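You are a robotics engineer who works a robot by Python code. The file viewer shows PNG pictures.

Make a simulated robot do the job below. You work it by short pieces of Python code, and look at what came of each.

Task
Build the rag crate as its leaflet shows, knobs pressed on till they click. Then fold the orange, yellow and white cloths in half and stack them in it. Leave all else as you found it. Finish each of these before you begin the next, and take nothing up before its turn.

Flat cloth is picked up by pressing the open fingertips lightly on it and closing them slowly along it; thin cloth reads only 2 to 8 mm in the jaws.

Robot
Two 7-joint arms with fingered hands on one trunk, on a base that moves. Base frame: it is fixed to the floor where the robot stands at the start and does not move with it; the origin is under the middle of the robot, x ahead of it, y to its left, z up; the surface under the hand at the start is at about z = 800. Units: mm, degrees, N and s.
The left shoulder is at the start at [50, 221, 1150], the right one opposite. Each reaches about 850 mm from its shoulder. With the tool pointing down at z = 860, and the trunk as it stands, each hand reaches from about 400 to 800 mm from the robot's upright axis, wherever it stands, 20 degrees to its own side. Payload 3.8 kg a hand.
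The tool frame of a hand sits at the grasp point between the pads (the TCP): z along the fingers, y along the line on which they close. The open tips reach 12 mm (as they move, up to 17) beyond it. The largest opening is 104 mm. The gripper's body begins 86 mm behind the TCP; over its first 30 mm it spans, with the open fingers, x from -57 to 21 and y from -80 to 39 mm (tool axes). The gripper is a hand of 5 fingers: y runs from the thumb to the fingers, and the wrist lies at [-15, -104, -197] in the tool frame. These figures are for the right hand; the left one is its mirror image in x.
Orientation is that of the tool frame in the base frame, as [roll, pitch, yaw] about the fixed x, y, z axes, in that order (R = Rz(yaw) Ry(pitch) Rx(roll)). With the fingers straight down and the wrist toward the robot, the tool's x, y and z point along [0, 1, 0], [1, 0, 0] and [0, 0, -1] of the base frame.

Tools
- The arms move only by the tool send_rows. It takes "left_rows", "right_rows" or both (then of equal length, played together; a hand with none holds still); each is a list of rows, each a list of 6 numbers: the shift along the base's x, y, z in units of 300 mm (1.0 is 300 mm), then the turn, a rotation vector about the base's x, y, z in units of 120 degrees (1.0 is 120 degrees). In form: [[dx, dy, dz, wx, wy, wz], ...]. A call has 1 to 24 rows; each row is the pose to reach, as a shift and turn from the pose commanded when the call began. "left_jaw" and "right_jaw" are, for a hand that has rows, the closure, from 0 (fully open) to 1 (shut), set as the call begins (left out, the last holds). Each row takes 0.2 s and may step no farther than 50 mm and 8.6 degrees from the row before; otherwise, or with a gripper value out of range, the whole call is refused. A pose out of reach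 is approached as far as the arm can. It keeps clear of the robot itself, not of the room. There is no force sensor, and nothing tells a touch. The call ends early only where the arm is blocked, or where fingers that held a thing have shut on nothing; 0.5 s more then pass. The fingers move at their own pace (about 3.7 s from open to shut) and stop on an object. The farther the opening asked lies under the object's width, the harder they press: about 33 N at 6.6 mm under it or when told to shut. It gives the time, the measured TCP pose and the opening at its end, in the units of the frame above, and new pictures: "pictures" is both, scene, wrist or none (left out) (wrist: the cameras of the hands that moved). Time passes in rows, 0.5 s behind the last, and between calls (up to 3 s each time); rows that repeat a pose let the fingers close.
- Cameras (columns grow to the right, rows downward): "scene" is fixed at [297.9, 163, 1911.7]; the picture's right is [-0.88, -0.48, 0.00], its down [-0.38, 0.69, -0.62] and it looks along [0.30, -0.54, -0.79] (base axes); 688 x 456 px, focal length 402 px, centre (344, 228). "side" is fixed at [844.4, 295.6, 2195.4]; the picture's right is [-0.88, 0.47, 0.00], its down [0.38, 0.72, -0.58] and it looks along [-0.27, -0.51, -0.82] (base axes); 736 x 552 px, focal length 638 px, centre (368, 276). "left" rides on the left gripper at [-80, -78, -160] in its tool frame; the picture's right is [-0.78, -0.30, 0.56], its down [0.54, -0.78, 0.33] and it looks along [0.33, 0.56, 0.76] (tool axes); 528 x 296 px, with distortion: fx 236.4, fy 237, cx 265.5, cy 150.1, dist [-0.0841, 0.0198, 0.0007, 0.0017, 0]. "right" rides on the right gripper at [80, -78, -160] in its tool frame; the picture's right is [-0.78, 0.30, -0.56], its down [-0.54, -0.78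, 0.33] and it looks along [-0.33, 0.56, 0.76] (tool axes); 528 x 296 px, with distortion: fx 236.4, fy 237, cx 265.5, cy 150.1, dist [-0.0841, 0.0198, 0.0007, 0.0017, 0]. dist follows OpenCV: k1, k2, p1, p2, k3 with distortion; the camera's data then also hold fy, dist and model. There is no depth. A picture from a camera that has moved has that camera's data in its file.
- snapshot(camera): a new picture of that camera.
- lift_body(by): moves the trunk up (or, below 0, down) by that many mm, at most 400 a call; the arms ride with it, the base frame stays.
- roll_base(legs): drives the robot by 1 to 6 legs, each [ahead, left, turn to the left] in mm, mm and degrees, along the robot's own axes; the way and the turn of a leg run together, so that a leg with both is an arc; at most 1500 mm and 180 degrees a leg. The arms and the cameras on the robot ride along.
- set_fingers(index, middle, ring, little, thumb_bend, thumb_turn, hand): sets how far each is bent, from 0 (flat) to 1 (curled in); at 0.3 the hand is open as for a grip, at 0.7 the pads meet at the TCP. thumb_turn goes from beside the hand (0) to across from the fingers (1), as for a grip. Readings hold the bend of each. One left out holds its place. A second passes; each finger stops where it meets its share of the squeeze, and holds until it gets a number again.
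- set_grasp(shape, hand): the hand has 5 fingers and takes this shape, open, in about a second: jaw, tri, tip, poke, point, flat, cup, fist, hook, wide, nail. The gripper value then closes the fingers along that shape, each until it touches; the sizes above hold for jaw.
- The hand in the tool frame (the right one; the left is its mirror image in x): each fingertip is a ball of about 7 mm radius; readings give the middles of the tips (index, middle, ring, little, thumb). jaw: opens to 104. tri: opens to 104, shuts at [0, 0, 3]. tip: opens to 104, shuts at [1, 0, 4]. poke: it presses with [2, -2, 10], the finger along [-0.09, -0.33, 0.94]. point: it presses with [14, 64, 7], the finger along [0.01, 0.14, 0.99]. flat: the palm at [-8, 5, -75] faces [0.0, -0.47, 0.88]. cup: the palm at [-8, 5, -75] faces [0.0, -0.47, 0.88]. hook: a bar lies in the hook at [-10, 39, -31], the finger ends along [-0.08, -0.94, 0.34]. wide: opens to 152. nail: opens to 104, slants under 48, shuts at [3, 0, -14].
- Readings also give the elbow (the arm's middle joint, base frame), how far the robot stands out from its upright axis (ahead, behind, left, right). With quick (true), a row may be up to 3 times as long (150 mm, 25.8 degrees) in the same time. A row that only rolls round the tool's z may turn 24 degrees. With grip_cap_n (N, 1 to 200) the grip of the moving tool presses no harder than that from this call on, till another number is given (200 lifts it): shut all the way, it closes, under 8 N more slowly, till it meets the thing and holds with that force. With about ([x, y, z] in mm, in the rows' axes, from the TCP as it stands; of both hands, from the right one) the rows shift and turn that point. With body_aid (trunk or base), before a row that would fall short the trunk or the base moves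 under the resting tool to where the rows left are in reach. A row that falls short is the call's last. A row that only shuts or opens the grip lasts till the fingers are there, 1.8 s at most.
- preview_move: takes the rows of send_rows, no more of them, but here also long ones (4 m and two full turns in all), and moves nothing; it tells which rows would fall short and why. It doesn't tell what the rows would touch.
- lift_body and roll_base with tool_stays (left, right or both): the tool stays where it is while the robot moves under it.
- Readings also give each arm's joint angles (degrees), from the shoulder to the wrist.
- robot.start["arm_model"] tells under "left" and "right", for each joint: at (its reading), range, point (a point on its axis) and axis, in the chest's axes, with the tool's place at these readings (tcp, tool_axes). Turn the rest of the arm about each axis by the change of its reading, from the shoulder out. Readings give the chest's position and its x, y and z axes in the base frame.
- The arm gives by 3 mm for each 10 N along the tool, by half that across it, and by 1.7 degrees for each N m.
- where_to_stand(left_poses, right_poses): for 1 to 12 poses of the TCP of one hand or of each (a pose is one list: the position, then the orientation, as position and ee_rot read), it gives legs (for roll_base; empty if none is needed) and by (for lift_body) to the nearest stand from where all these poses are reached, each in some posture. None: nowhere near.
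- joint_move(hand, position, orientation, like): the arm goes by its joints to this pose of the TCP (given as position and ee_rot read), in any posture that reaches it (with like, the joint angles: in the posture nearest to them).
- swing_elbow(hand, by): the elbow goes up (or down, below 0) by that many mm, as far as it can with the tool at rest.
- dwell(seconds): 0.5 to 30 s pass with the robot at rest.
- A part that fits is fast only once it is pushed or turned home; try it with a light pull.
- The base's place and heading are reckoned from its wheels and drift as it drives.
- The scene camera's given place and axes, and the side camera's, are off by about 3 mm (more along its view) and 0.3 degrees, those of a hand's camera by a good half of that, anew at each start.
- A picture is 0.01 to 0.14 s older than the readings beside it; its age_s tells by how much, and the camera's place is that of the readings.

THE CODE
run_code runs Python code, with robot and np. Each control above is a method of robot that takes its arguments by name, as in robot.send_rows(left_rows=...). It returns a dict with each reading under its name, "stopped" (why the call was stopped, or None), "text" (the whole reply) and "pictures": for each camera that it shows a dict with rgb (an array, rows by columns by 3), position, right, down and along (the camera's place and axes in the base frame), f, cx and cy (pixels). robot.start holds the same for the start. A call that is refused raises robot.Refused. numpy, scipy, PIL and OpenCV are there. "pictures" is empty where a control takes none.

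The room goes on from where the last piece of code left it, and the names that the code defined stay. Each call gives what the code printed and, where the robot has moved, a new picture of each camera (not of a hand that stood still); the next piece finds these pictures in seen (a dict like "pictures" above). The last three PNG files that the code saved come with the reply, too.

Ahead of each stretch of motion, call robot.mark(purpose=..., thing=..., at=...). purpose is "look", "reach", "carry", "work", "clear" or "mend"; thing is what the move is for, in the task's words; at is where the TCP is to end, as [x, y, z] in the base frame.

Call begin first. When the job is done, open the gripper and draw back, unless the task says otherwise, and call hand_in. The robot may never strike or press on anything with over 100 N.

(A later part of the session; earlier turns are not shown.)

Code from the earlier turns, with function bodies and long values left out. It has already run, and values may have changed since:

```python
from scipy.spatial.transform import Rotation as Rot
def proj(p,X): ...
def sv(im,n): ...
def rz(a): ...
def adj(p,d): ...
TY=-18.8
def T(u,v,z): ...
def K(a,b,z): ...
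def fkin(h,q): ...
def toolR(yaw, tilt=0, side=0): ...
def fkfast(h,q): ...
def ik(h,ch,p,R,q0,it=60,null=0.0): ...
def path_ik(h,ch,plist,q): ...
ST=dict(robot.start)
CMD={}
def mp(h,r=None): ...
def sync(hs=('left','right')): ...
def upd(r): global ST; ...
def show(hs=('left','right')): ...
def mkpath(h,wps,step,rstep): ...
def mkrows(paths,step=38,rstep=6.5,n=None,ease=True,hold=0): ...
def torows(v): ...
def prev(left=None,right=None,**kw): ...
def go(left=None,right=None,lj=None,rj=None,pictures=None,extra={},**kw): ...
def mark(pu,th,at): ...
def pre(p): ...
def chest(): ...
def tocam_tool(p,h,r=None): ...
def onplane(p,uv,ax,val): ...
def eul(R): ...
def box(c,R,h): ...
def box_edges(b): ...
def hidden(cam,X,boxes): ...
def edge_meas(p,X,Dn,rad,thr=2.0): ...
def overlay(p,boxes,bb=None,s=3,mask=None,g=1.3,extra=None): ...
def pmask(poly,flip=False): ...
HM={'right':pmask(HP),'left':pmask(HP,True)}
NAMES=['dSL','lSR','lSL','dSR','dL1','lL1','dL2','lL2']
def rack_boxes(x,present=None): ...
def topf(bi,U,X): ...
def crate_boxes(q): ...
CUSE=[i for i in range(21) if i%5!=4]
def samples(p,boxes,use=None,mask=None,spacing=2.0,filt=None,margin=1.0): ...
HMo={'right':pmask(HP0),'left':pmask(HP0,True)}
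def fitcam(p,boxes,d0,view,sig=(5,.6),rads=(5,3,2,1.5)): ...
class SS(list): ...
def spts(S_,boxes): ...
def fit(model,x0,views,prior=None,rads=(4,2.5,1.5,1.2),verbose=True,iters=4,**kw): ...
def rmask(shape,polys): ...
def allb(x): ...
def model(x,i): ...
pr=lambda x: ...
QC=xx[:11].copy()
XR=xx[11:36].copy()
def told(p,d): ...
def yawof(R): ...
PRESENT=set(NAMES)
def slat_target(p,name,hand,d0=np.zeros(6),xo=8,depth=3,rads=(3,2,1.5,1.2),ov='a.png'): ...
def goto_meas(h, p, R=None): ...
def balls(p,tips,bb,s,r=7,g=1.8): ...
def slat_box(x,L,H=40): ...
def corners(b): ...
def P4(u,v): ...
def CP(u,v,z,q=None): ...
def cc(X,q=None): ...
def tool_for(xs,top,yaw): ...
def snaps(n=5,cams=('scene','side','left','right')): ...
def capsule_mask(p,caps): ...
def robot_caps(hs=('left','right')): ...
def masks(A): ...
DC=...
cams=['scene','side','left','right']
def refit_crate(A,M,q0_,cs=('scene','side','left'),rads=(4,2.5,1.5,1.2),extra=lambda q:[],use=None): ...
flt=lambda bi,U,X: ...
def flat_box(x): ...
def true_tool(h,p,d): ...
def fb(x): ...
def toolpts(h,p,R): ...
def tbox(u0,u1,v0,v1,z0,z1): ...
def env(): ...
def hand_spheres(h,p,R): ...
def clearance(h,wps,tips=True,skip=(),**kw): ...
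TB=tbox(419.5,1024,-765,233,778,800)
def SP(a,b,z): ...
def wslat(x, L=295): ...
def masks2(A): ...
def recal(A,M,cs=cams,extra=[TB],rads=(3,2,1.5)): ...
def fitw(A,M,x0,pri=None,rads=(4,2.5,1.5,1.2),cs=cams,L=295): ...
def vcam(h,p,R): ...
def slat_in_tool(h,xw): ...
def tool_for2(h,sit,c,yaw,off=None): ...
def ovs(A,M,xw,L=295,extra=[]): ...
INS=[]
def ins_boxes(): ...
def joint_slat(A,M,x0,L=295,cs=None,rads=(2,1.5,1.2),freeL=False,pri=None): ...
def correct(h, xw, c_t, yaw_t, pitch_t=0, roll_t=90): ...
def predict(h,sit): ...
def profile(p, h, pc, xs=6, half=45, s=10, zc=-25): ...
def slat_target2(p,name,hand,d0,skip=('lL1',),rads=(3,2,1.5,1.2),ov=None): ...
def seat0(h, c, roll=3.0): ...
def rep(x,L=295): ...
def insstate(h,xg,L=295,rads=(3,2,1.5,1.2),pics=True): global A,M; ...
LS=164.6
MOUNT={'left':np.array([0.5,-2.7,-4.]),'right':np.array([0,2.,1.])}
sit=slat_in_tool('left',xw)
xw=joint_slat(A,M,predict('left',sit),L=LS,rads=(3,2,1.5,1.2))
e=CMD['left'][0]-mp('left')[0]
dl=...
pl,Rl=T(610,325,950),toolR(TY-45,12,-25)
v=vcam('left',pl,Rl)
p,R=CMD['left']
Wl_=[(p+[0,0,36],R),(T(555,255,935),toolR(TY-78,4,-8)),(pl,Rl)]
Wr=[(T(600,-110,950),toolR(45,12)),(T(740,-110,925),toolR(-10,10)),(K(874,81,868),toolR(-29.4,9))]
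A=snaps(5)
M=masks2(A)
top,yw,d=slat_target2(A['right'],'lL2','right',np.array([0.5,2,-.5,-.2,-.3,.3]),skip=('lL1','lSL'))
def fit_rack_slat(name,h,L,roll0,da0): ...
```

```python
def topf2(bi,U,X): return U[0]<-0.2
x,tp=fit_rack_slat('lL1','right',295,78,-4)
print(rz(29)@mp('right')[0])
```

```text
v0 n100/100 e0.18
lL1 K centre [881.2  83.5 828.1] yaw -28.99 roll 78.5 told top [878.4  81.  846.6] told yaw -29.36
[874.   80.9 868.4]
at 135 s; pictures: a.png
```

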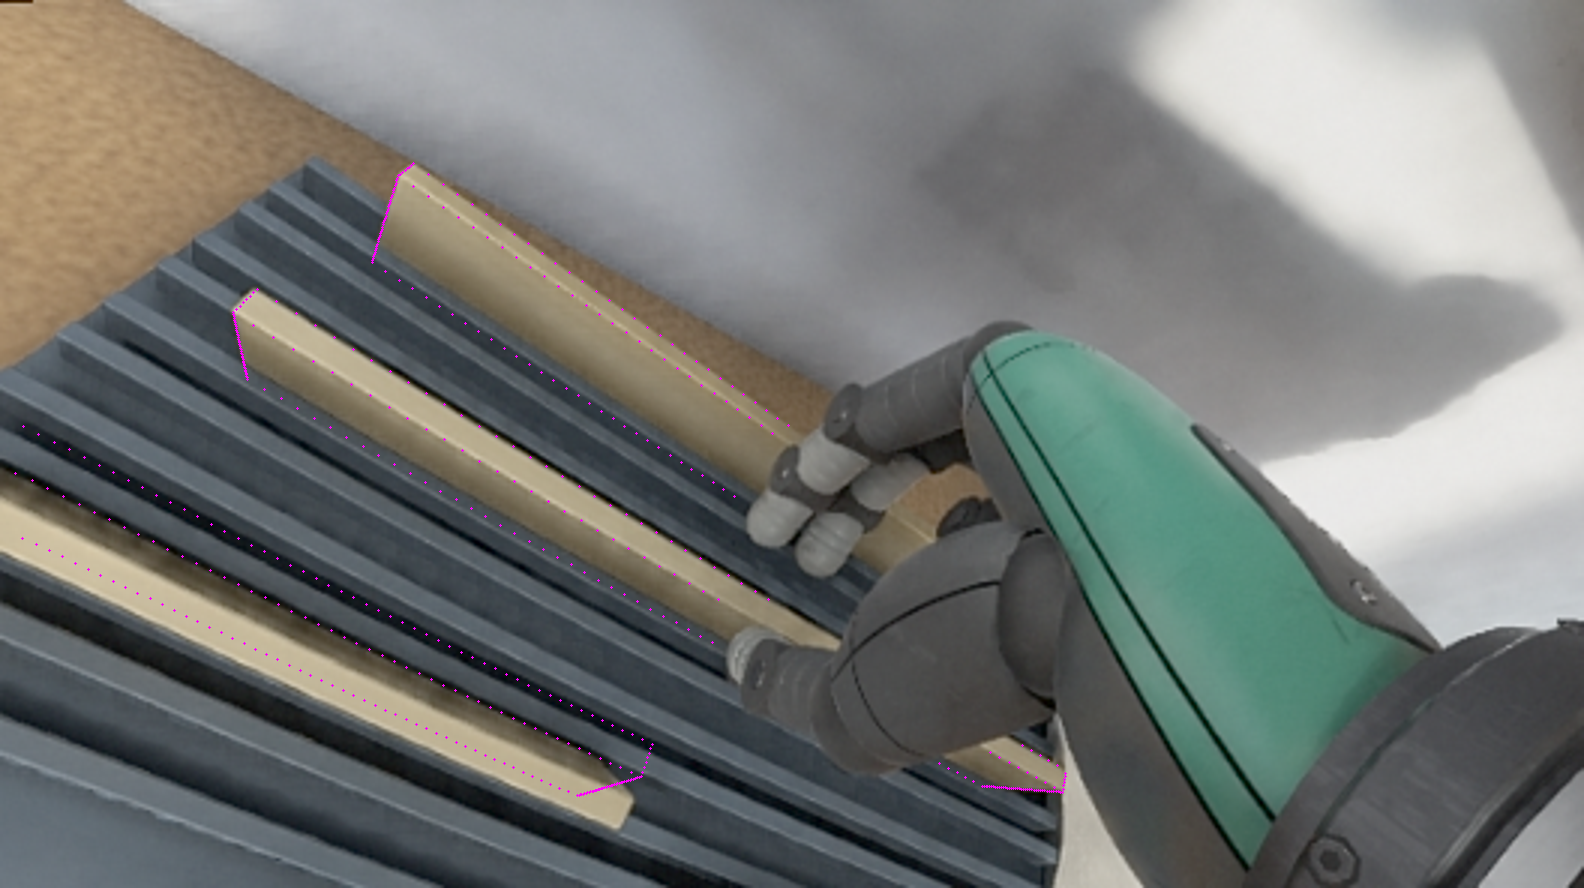

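```python
Rg=toolR(-29.4,11)
go(right=[(K(877.5,80,857),Rg),(K(881.3,80,837.5),Rg)],step=10)
show(['right']); e=CMD['right'][0]-mp('right')[0]
if e[2]>-1.8:
    go(right=[CMD['right']],n=4,ease=False,rj=1.0,extra=dict(grip_cap_n=16))
    print(ST['right_gripper_width'],ST['right_fingertips'])
    mark('carry','light long slat',CP(90,0,882))
    r=go(right=[(K(878.5,80,852),Rg),(K(870,80,890),toolR(-29.4,10))],step=14)
    PRESENT.discard('lL1'); show(['right']); print(ST['right_fingertips'])
    A=snaps(4); M=masks2(A)
    x0=predict('right',seat0('right',[1,-2.8,10],0))
    xw=fitw(A,M,x0,pri=lambda x:(x-x0)/np.array([2,2,2,2,3,2]),cs=('right',),rads=(3,2,1.5,1.2))
    sit=slat_in_tool('right',xw); print(sit[0], np.degrees(Rot.from_matrix(sit[1]@seat0('right',[0,0,0],0)[1].T).as_rotvec()))
    sv(overlay(adj(A['right'],DC['right']),[wslat(xw)],(0,0,400,296),4,M['right']),'a.png')
```

```text
right pos [ 810.1 -357.3  837. ] tab [882.  -77.2 837. ] rot [169.3, 0.1, 60.6] w 19.6 q [93.5, 24.0, -107.3, 69.4, 41.4, -60.8, 90.1] elb [ 548.1 -310.  1119.1] cmd-meas [-0.5  0.   0.5]
t 136.6 base [134.3, -115.0, -7.2] chest [145.8, -118.3, 1154.5] [0.9822, -0.1267, -0.1386] [-228.0, 229.0]
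1.2 [[10.2, 6.6, 5.1], [-7.9, 7.8, 4.0], [-24.1, -4.9, -65.8], [-36.9, -5.9, -69.4], [0.2, -9.9, 2.6]]
right pos [ 799.4 -352.   890.4] tab [870.2 -75.6 890.4] rot [169.9, 0.1, 60.7] w 1.2 q [98.7, 27.2, -105.4, 76.4, 45.2, -66.2, 87.6] elb [ 547.3 -326.2 1145.9] cmd-meas [ 0.3  0.2 -0.4]
t 140.5 base [134.3, -115.0, -7.2] chest [145.9, -118.3, 1155.4] [0.9823, -0.1267, -0.1378] [-228.0, 229.0]
[[10.2, 6.6, 5.1], [-8.8, 7.4, 4.2], [-25.4, -3.9, -65.9], [-37.8, -5.9, -71.3], [0.2, -9.9, 2.6]]
 v0 n101/124 e0.11
[ 1.8 -2.8 11.1] [ 0.8  2.6 -1.5]
at 140 s; pictures: scene, right, side, a.png
```

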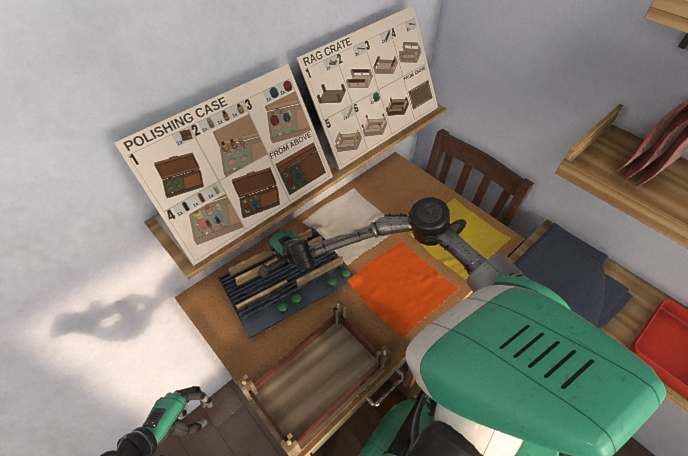

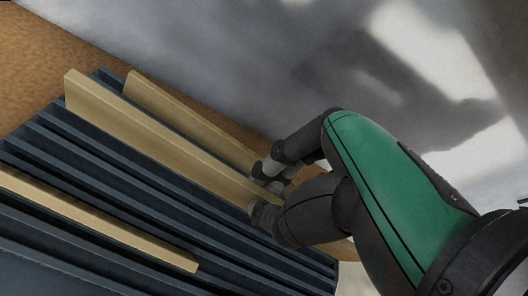

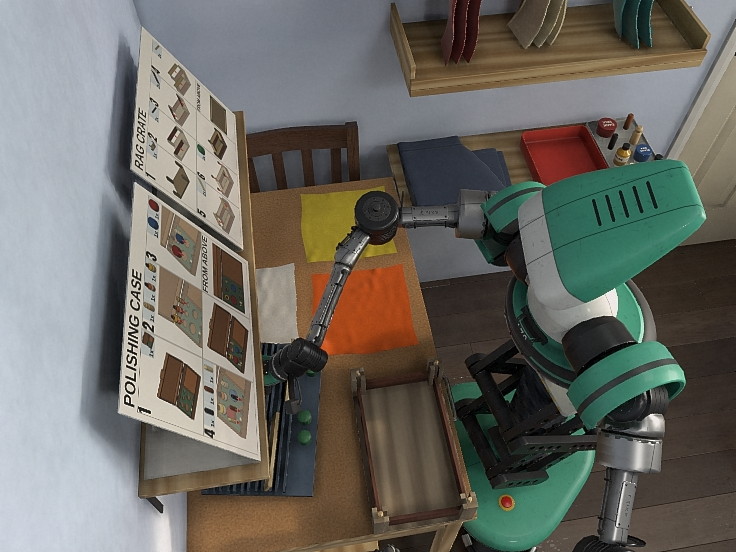

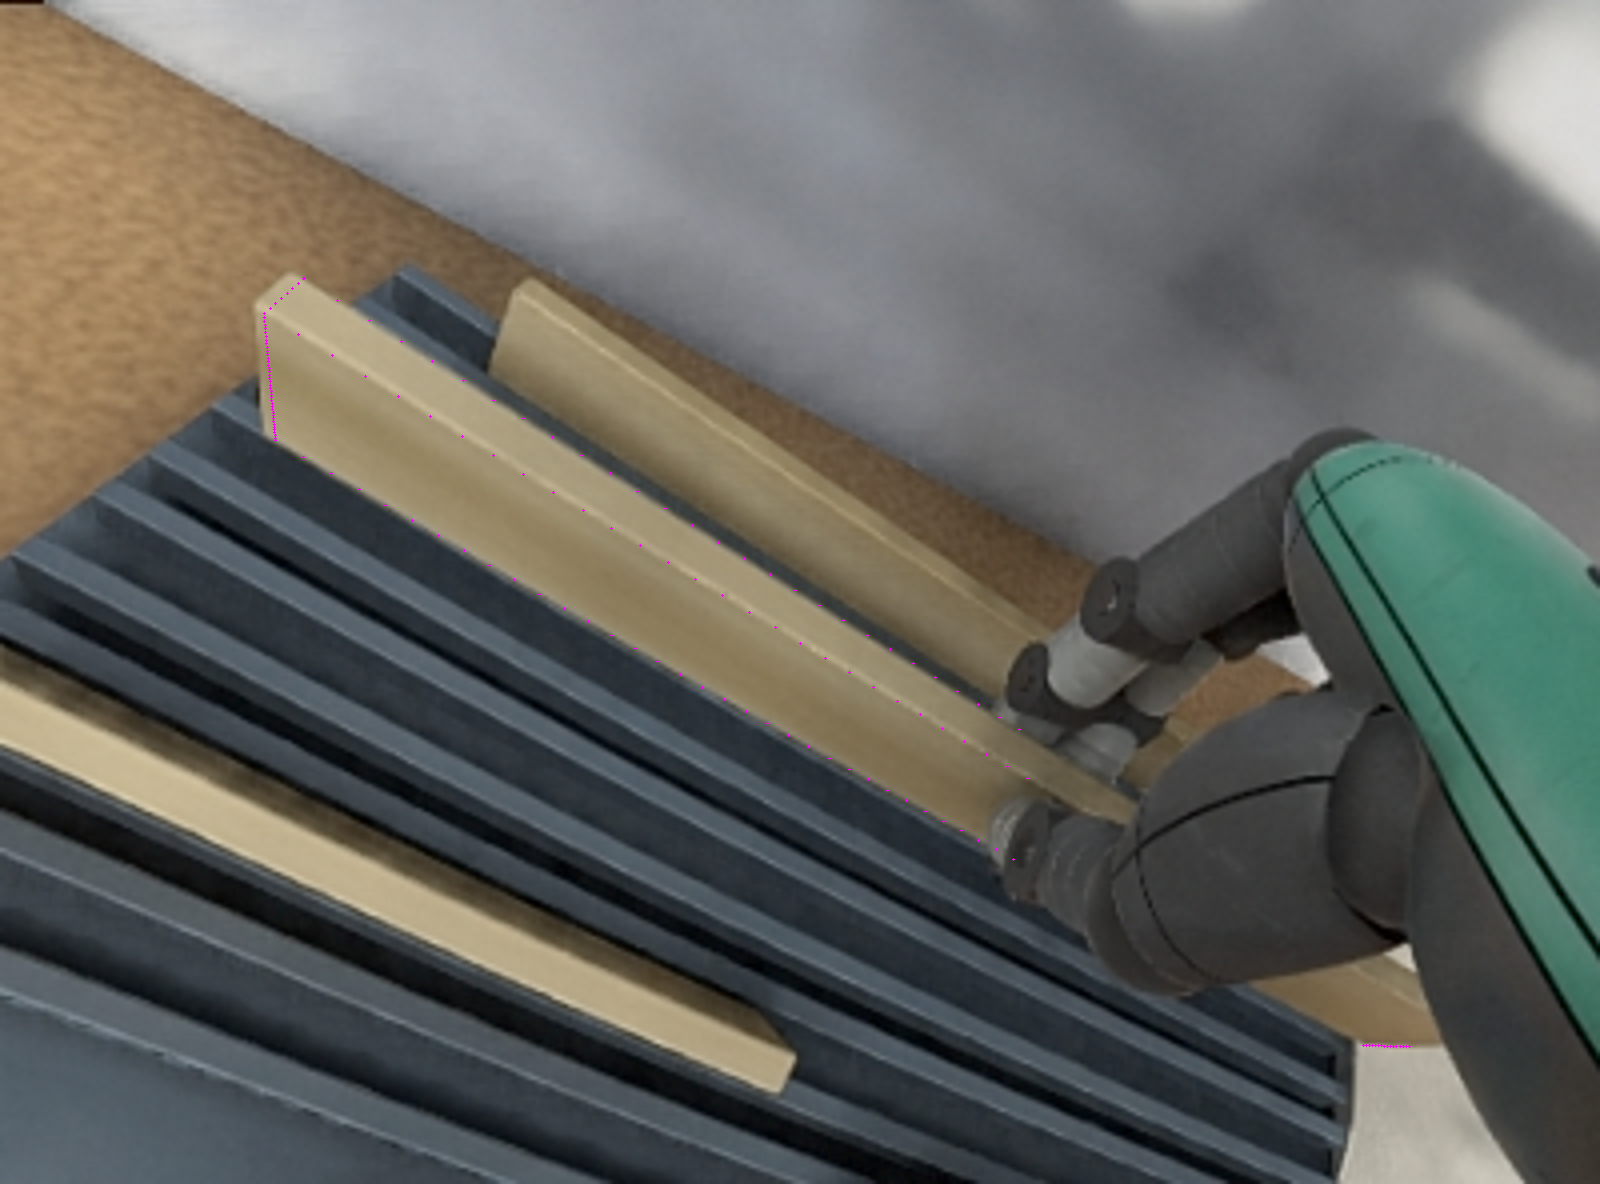

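```python
PRESENT_ALL=PRESENT.copy()
def recal(A,M,cs=cams,extra=[TB],rads=(3,2,1.5)):
    B=crate_boxes(QC)+rack_boxes(XR,PRESENT)+list(extra)
    use=CUSE+[21+i for i in range(8) if NAMES[i] in PRESENT and NAMES[i] not in('lL1','lSL')]
    for c in cs:
        DC[c]=fit(lambda x,i:(adj(A[c],x),B),DC[c],[dict(use=use,mask=M[c],filt=flt)],lambda x:(x-DC[c])/np.array([3]*3+[.3]*3),rads=rads); print('  ',c,DC[c])
recal(A,M,('left',),extra=[TB]+ins_boxes(),rads=(4,3,2,1.5))
x0=xw.copy()
xw=fitw(A,M,x0,pri=lambda x:(x-x0)/np.array([2,2,2,2,3,2]),cs=('right','left'),rads=(4,3,2,1.5,1.2))
sit=slat_in_tool('right',xw); print(xw,sit[0], np.degrees(Rot.from_matrix(sit[1]@seat0('right',[0,0,0],0)[1].T).as_rotvec()))
ovs(A,M,xw)
pt,Rt=tool_for2('right',sit,CP(90,0,936),QC[2]); print(pt,eul(Rt))
Wc=[(T(810,-40,915),toolR(-27,9)),(T(720,25,955),rz(-3)@Rt),(pt,Rt)]
clearance('right',Wc,skip=('rack',)); prev(right=Wc,step=32)
```

```text
v0 n1247/1430 e0.22
   left [ 0.1 -0.2  3.7 -0.3 -0.4  0.1]
 v0 n121/122 e0.17 v1 n192/208 e0.21
[ 800.3 -347.8  881.6  -26.4   79.7    3. ] [ 1.6 -3.7  8.8] [ 0.2  3.6 -1.9]
[ 616.5 -145.4  944.4] [-179.9595900516386, 3.4709537842697253, 68.60699381333895]
right 9 rows; joint margin 23; near: {}
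11 rows: every row is in reach
right fingertips at the last pose, as now bent (base frame): [[627.0, -139.0, 939.0], [621.0, -156.0, 941.0], [605.0, -163.0, 1012.0], [599.0, -174.0, 1018.0], [607.0, -142.0, 942.0]]
at 140 s; pictures: scene, side, a.png, b.png
```

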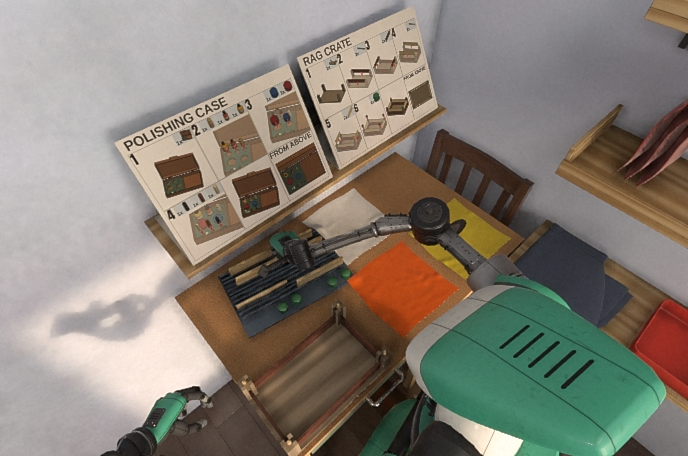

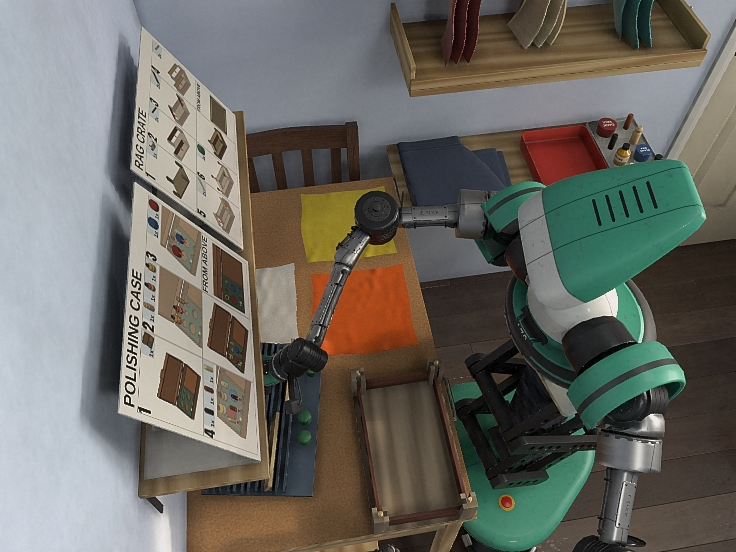

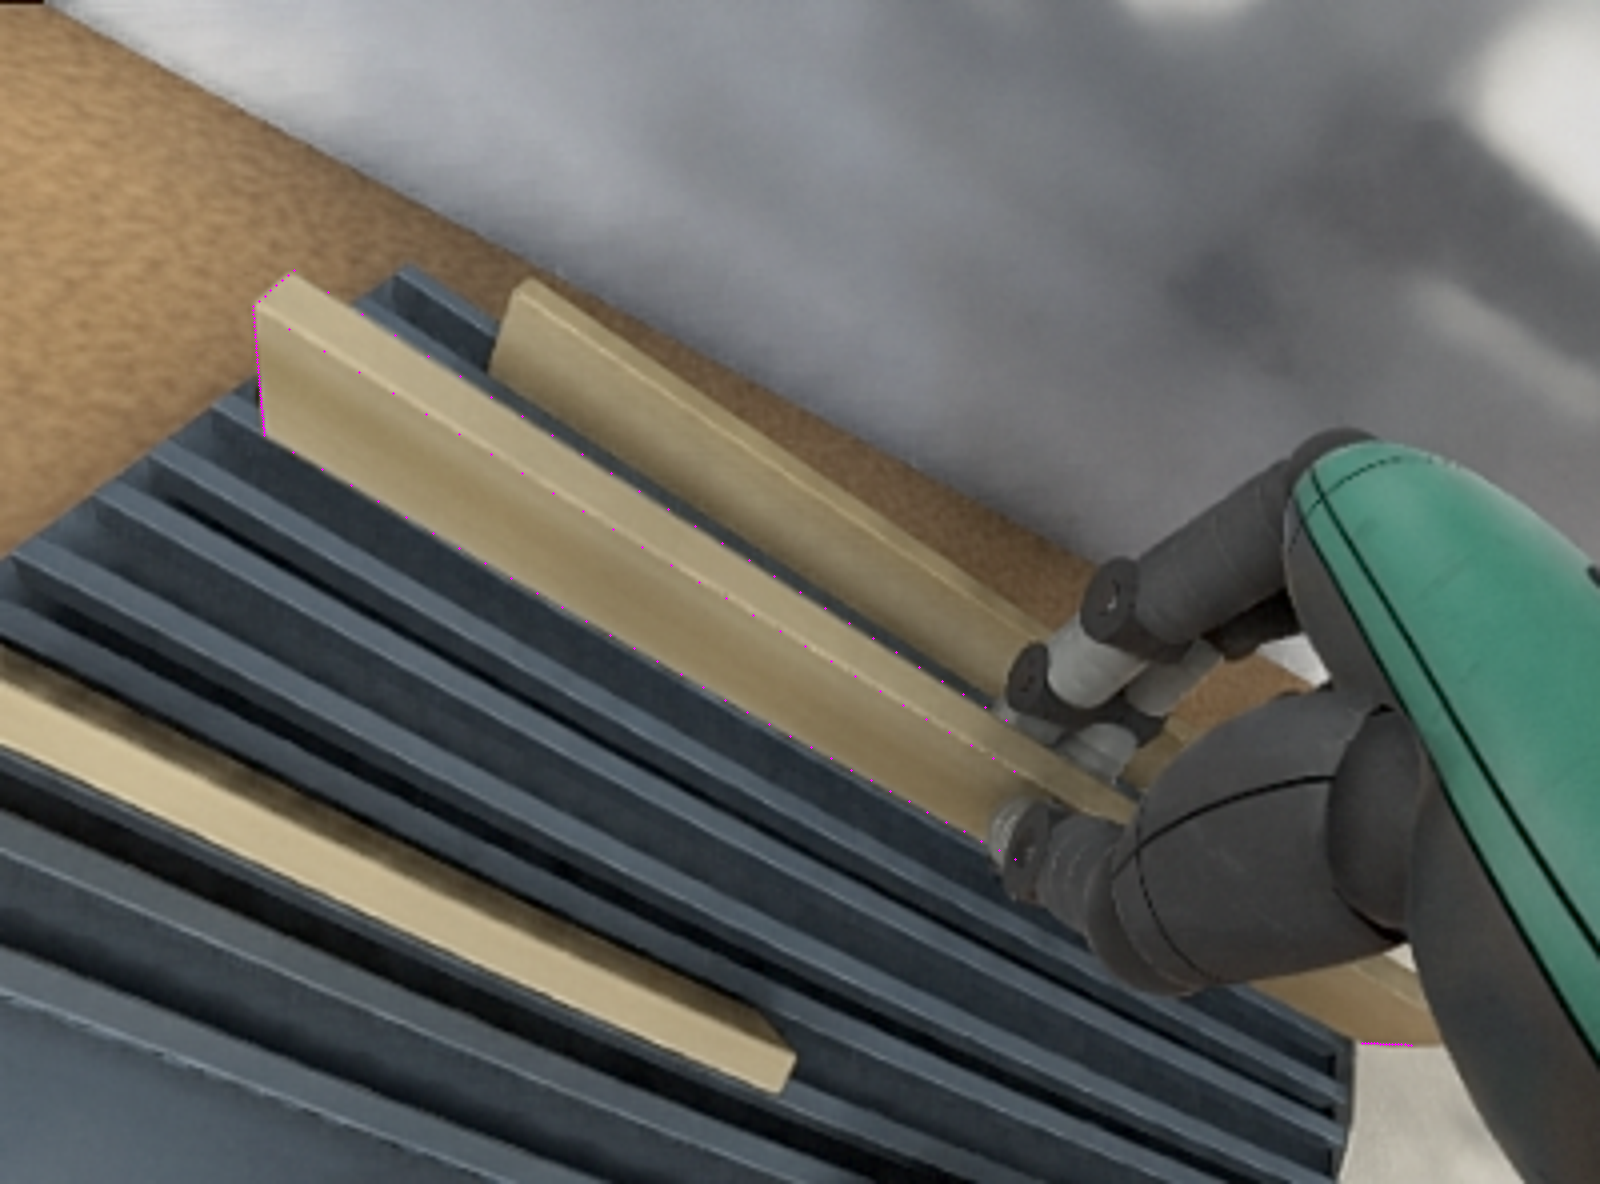

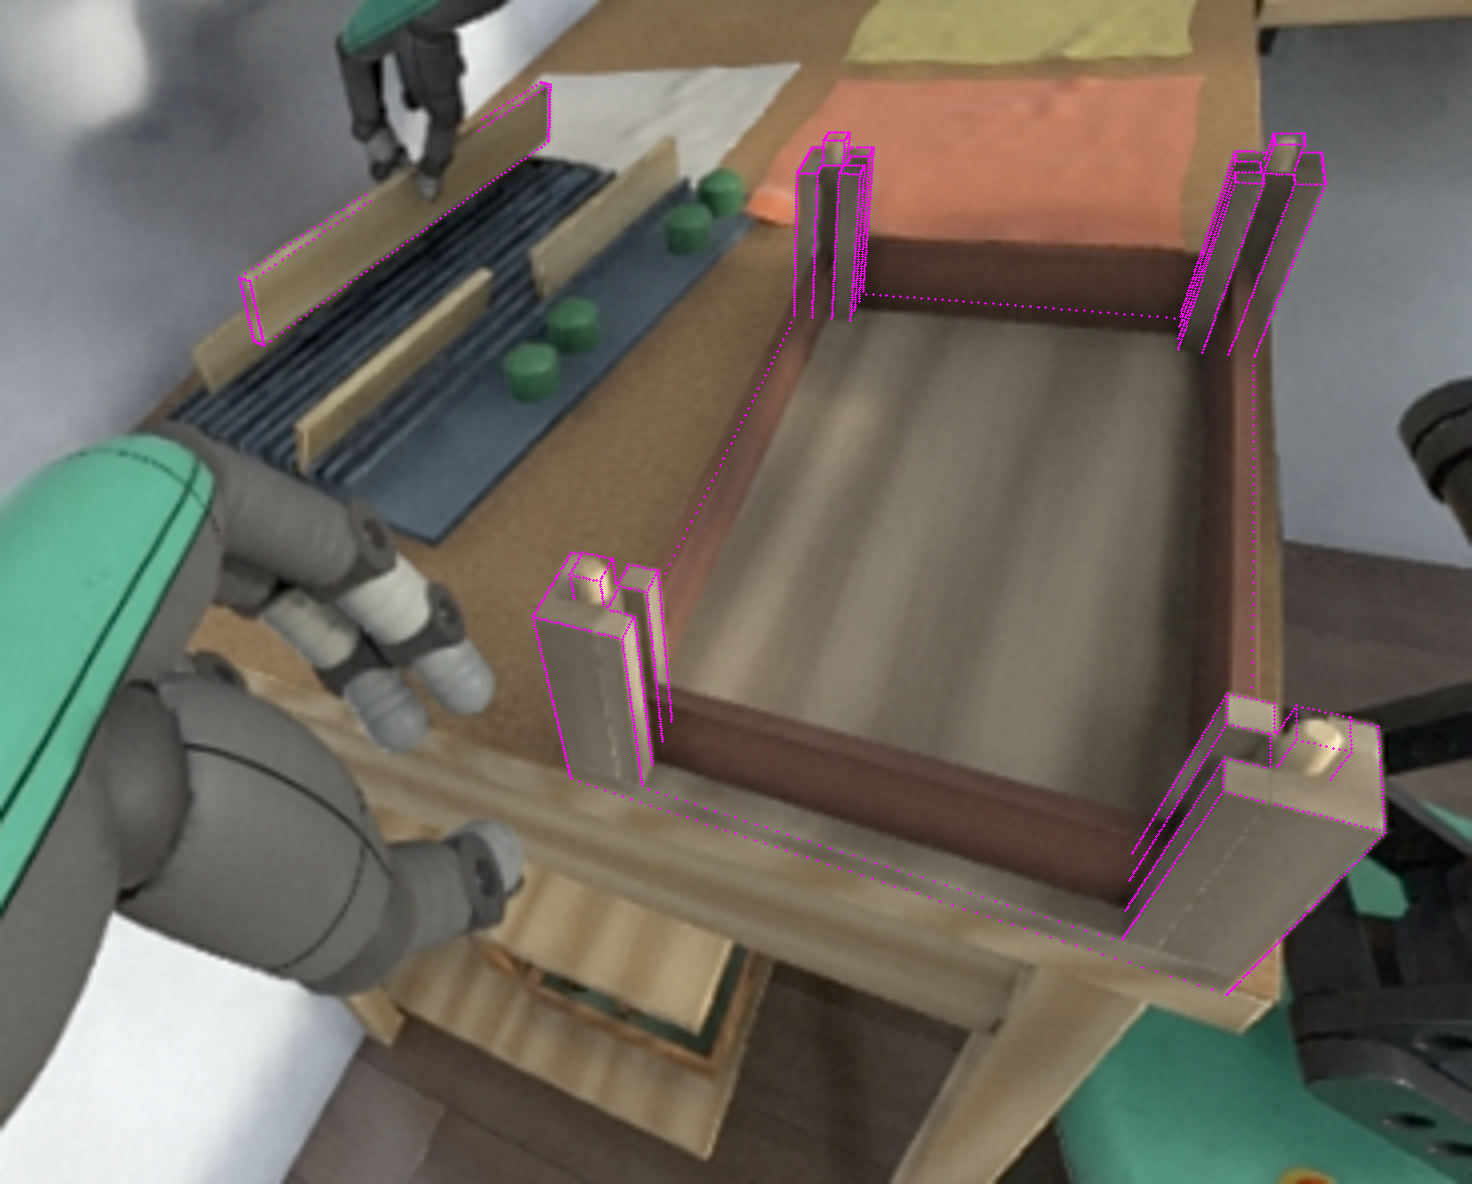

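```python
pt=pt+[0,0,3]; Wc[-1]=(pt,Rt)
r=go(right=Wc,step=30)
show(['right']); print(ST['right_fingertips'])
A=snaps(5); M=masks2(A)
xw=predict('right',sit)
recal(A,M,cams,extra=[wslat(xw),TB]+ins_boxes(),rads=(5,4,3,2,1.5))
xw=predict('right',sit); x0=xw.copy(); rep(xw)
xw=fitw(A,M,x0,pri=lambda x:(x-x0)/np.array([3,3,3,2,4,4]),rads=(5,4,2.5,1.5,1.2))
xw=joint_slat(A,M,xw,rads=(2,1.5,1.2)); ovs(A,M,xw,extra=ins_boxes())
```

```text
right pos [ 616.  -145.   947.5] tab [629.9  61.3 947.5] rot [179.9, 3.4, 68.6] w 2.0 q [105.7, 15.2, -97.6, 104.2, 60.3, -94.1, 102.0] elb [ 550.2 -263.6 1184. ] cmd-meas [ 0.5 -0.4 -0.1]
t 143.2 base [134.3, -115.0, -7.2] chest [146.2, -118.1, 1154.0] [0.9821, -0.1268, -0.139] [-228.0, 229.0]
[[9.2, 6.8, 3.6], [-9.1, 7.9, 3.9], [-25.4, -3.9, -65.9], [-37.8, -5.9, -71.3], [0.2, -9.9, 2.6]]
 v0 n1192/1248 e0.20
   scene [ 1.8  0.8 -1.2 -0.2 -0.1 -0.1]
 v0 n911/953 e0.16
   side [-1.4  0.1  2.3  0.  -0.3 -0.1]
 v0 n1276/1381 e0.23
   left [-0.  -0.3  3.8 -0.3 -0.4  0.1]
 v0 n410/446 e0.13
   right [-2.5  0.1 -1.6 -0.2 -0.5  0.3]
  centre [ 87.98  -2.52 937.79] dyaw -0.03 roll 89.61 pitch 0.20 bottom ends [ 88.19 145.05 918.31] [  88.04 -149.94  917.27]
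 v0 n73/73 e0.21 v1 n161/171 e0.30 v2 n116/121 e0.28 v3 n92/121 e0.09
 v0 n1233/1303 e0.19 v1 n1132/1221 e0.19 v2 n1461/1626 e0.20 v3 n540/609 e0.10
centre [ 88.06  -3.06 939.65] dyaw 0.84 roll 91.44 pitch 0.32 L 295.0 sd [0.13 0.13 0.39 0.05 0.18 0.19 0.05]
 bottom ends [ 85.38 144.52 920.49] [  89.72 -150.44  918.84]
at 143 s; pictures: scene, right, side, a.png, b.png
```

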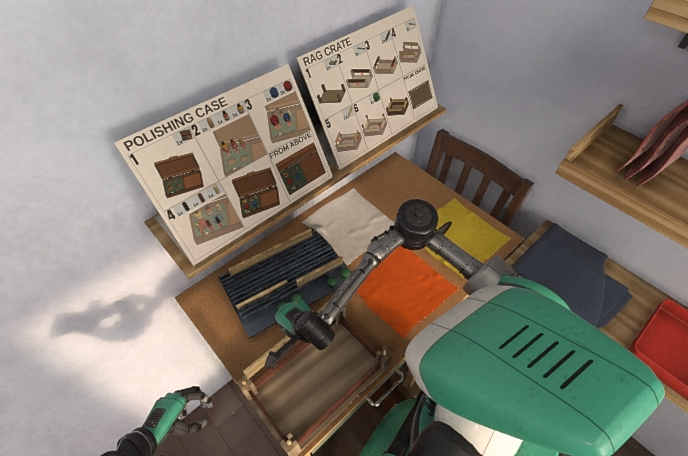

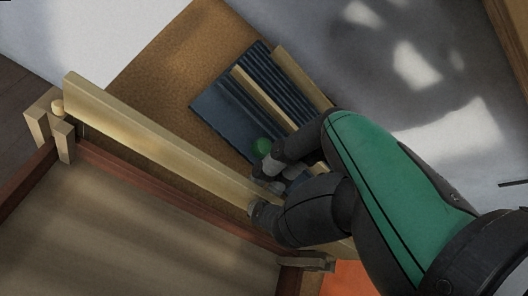

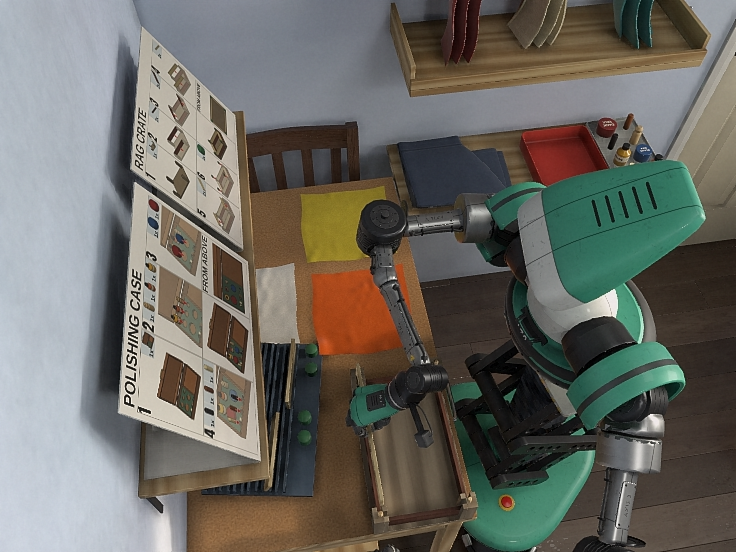

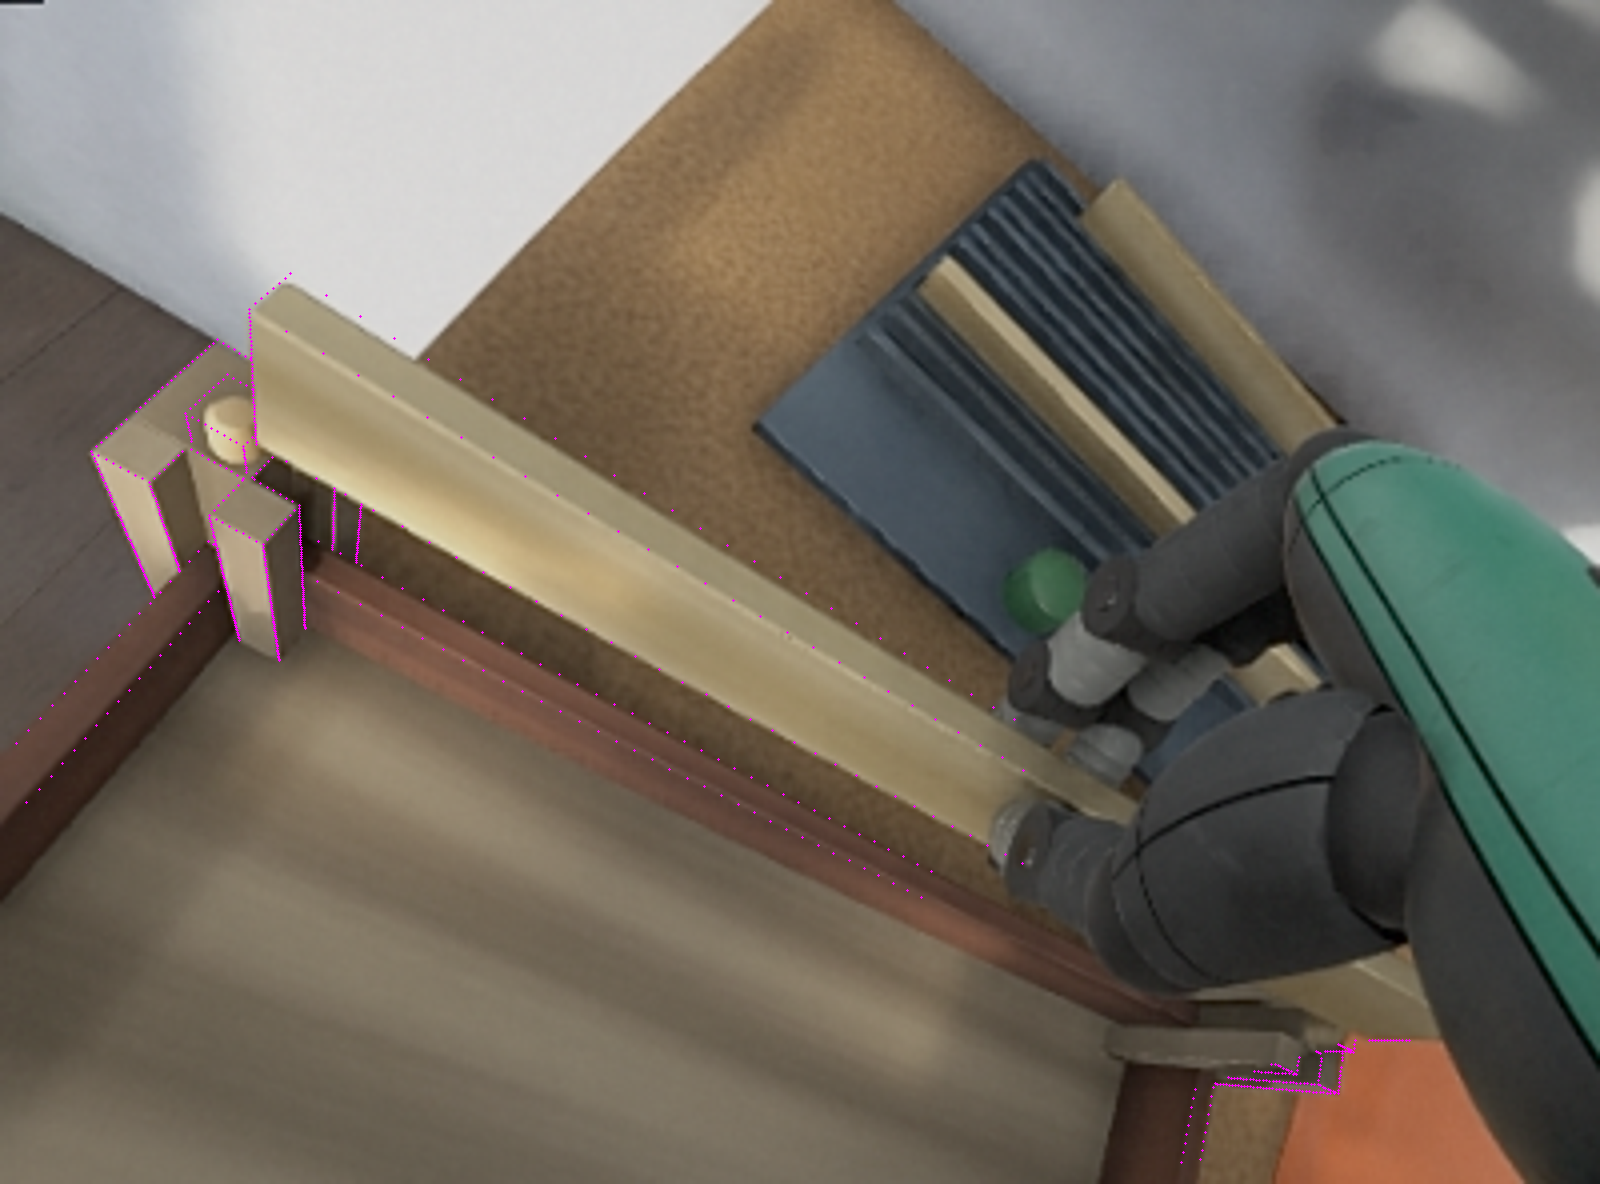

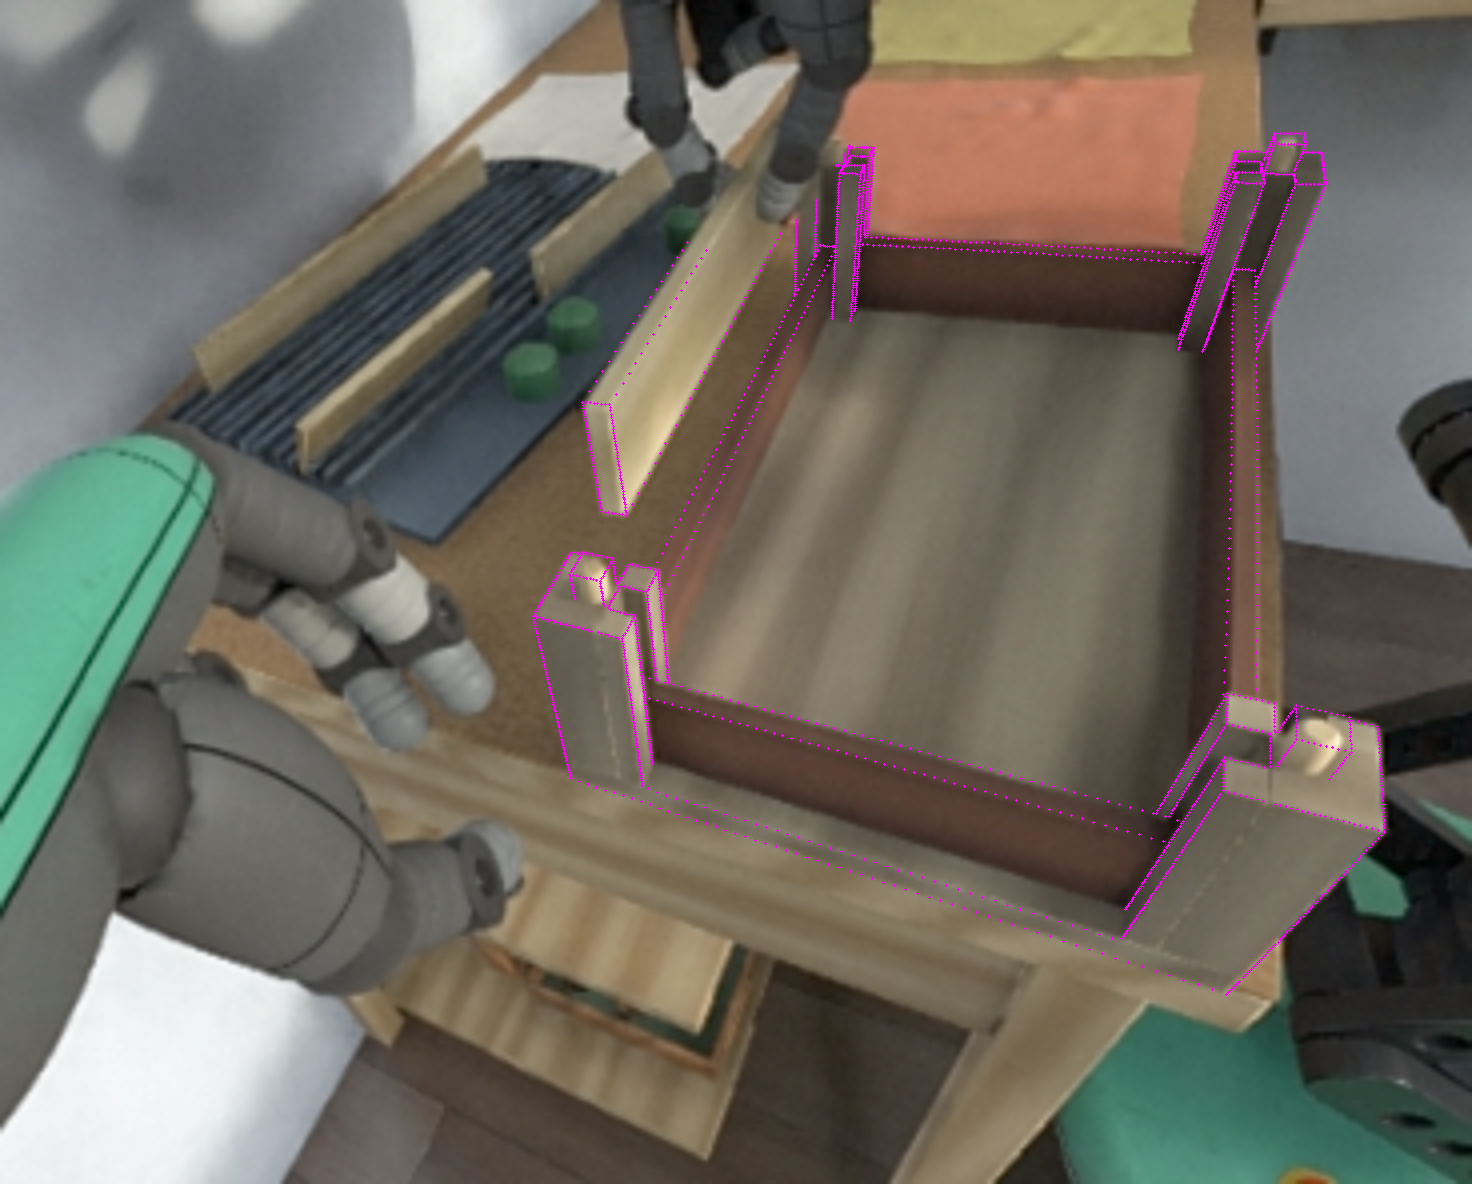

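```python
def joint_slat2(A,M,x0,L=295,cs=None,rads=(3,2,1.5,1.2),H0=39.2):
    cs=cs or cams; D0=np.concatenate([DC[c] for c in cs]); CBx=crate_boxes(QC); IB=ins_boxes()
    def sl(x):
        c,R,h=wslat(x[:6],x[6]); return box(c,R,[x[7]/2,h[1],x[8]/2])
    def md(x,i): return adj(A[cs[i]],x[9+6*i:15+6*i]),CBx+[sl(x)]+IB+[TB]
    def pr(x): return np.r_[(x[6]-L)/1.0,(x[7]-H0)/1.,(x[8]-7.8)/.4,(x[9:]-D0)/np.tile([1.5,1.5,1.5,.15,.15,.15],len(cs))]
    x=fit(md,np.r_[x0,L,H0,7.8,D0],[dict(use=CUSE+[21],mask=M[c]) for c in cs],pr,rads=rads,spacing=1.5)
    for i,c in enumerate(cs): DC[c]=x[9+6*i:15+6*i]
    c,R,h=sl(x); np.set_printoptions(precision=2)
    print('centre',cc(c),'dyaw %.2f roll %.2f pitch %.2f LHT'%((x[3]-QC[2]+45)%90-45,x[4],x[5]),x[6:9],'sd',fit.sd[:9])
    print(' bottom ends',cc(c+R@[h[0],h[1],0]),cc(c+R@[h[0],-h[1],0])); np.set_printoptions(precision=1)
    joint_slat2.box=sl(x); return x[:6]
x0=xw.copy(); x0[4]=90; x0[2]-=0.7
x2=joint_slat2(A,M,x0,H0=38.5)
sv(overlay(adj(A['right'],DC['right']),crate_boxes(QC)+[joint_slat2.box],(0,40,280,240),5,M['right']),'a.png')
```

```text
v0 n1234/1304 e0.19 v1 n1130/1220 e0.19 v2 n1462/1627 e0.20 v3 n563/611 e0.09
centre [ 87.89  -2.92 938.36] dyaw 0.79 roll 90.39 pitch 0.46 LHT [294.89  39.35   7.7 ] sd [0.14 0.39 0.39 0.05 0.28 0.18 0.77 0.43 0.12]
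 bottom ends [ 85.72 144.66 919.88] [  89.78 -150.2   917.49]
at 143 s; pictures: a.png
```

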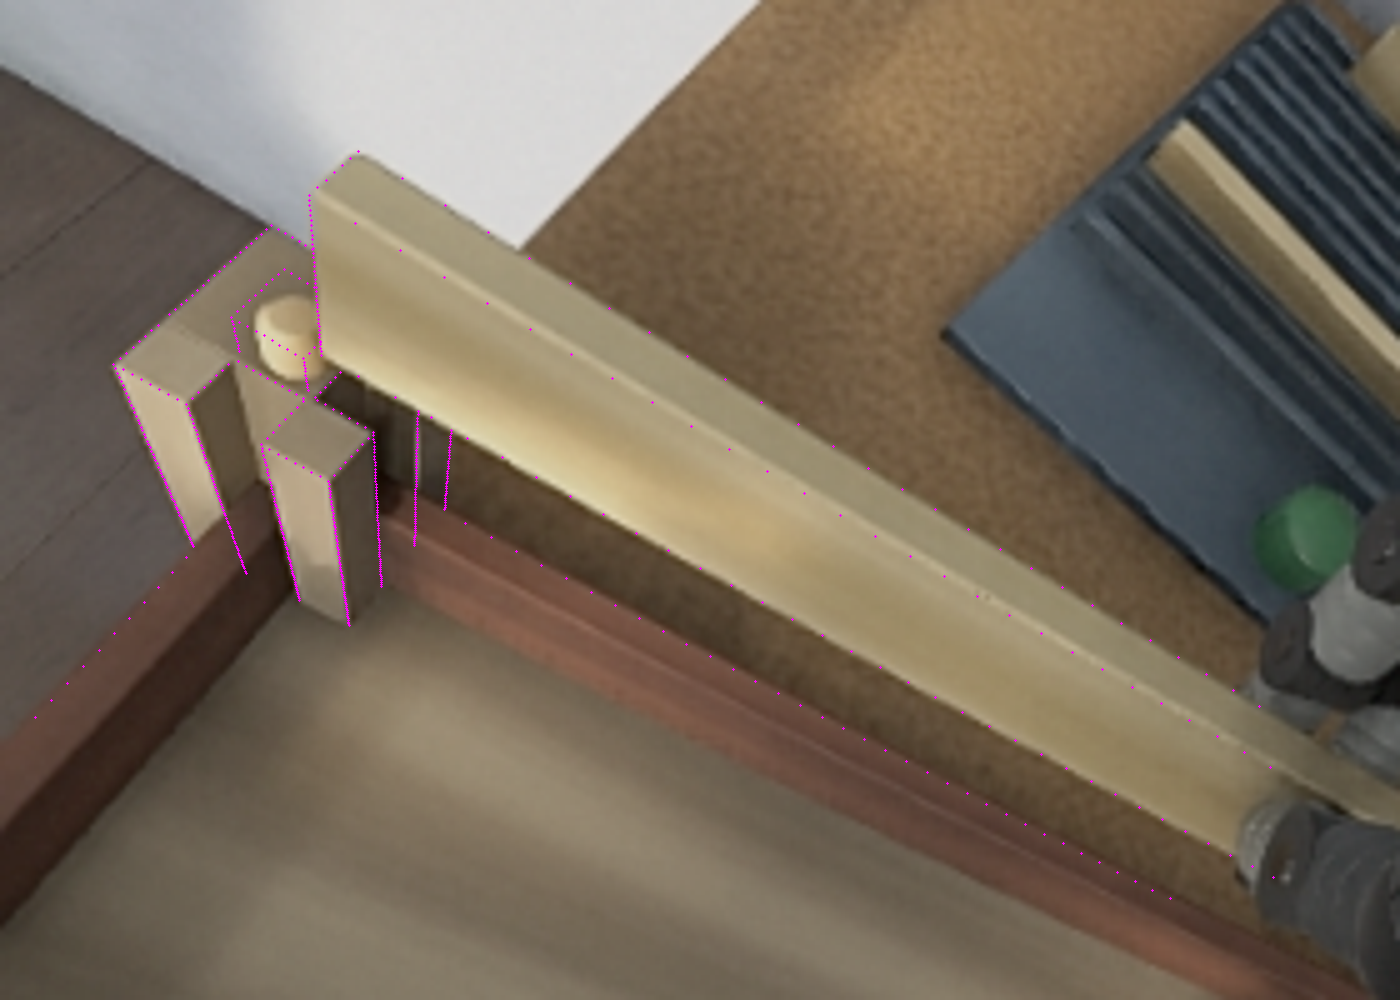

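```python
xw=x2; sit=slat_in_tool('right',xw); print(sit[0])
pc,Rc=correct('right',xw,CP(90,0,918.8),QC[2],-0.2)
go(right=[(pc+[0,0,12],Rc),(pc,Rc)],step=7)
show(['right'])
A=snaps(6); M=masks2(A); xw=predict('right',sit); xw=joint_slat2(A,M,xw)
sv(overlay(adj(A['right'],DC['right']),crate_boxes(QC)+[joint_slat2.box],(0,40,380,290),4,M['right']),'a.png')
```

```text
[ 1.2 -3.8  8.3]
right pos [ 619.5 -142.9  928.1] tab [632.5  64.4 928.1] rot [179.6, 4.1, 67.9] w 1.6 q [104.5, 13.3, -100.0, 102.1, 59.1, -93.1, 103.4] elb [ 550.3 -254.1 1178. ] cmd-meas [-0.1 -0.4 -0.2]
t 144.4 base [134.3, -115.0, -7.2] chest [145.9, -118.5, 1155.1] [0.9823, -0.1268, -0.1378] [-228.0, 229.0]
 v0 n1221/1282 e0.17 v1 n1216/1302 e0.19 v2 n1389/1525 e0.20 v3 n556/633 e0.10
centre [ 90.     0.99 919.6 ] dyaw 0.58 roll 91.96 pitch -1.54 LHT [294.77  39.77   6.89] sd [0.18 0.35 0.46 0.06 0.32 0.19 0.71 0.52 0.13]
 bottom ends [ 87.85 147.77 895.78] [  90.81 -146.88  903.69]
at 144 s; pictures: scene, right, side, a.png
```

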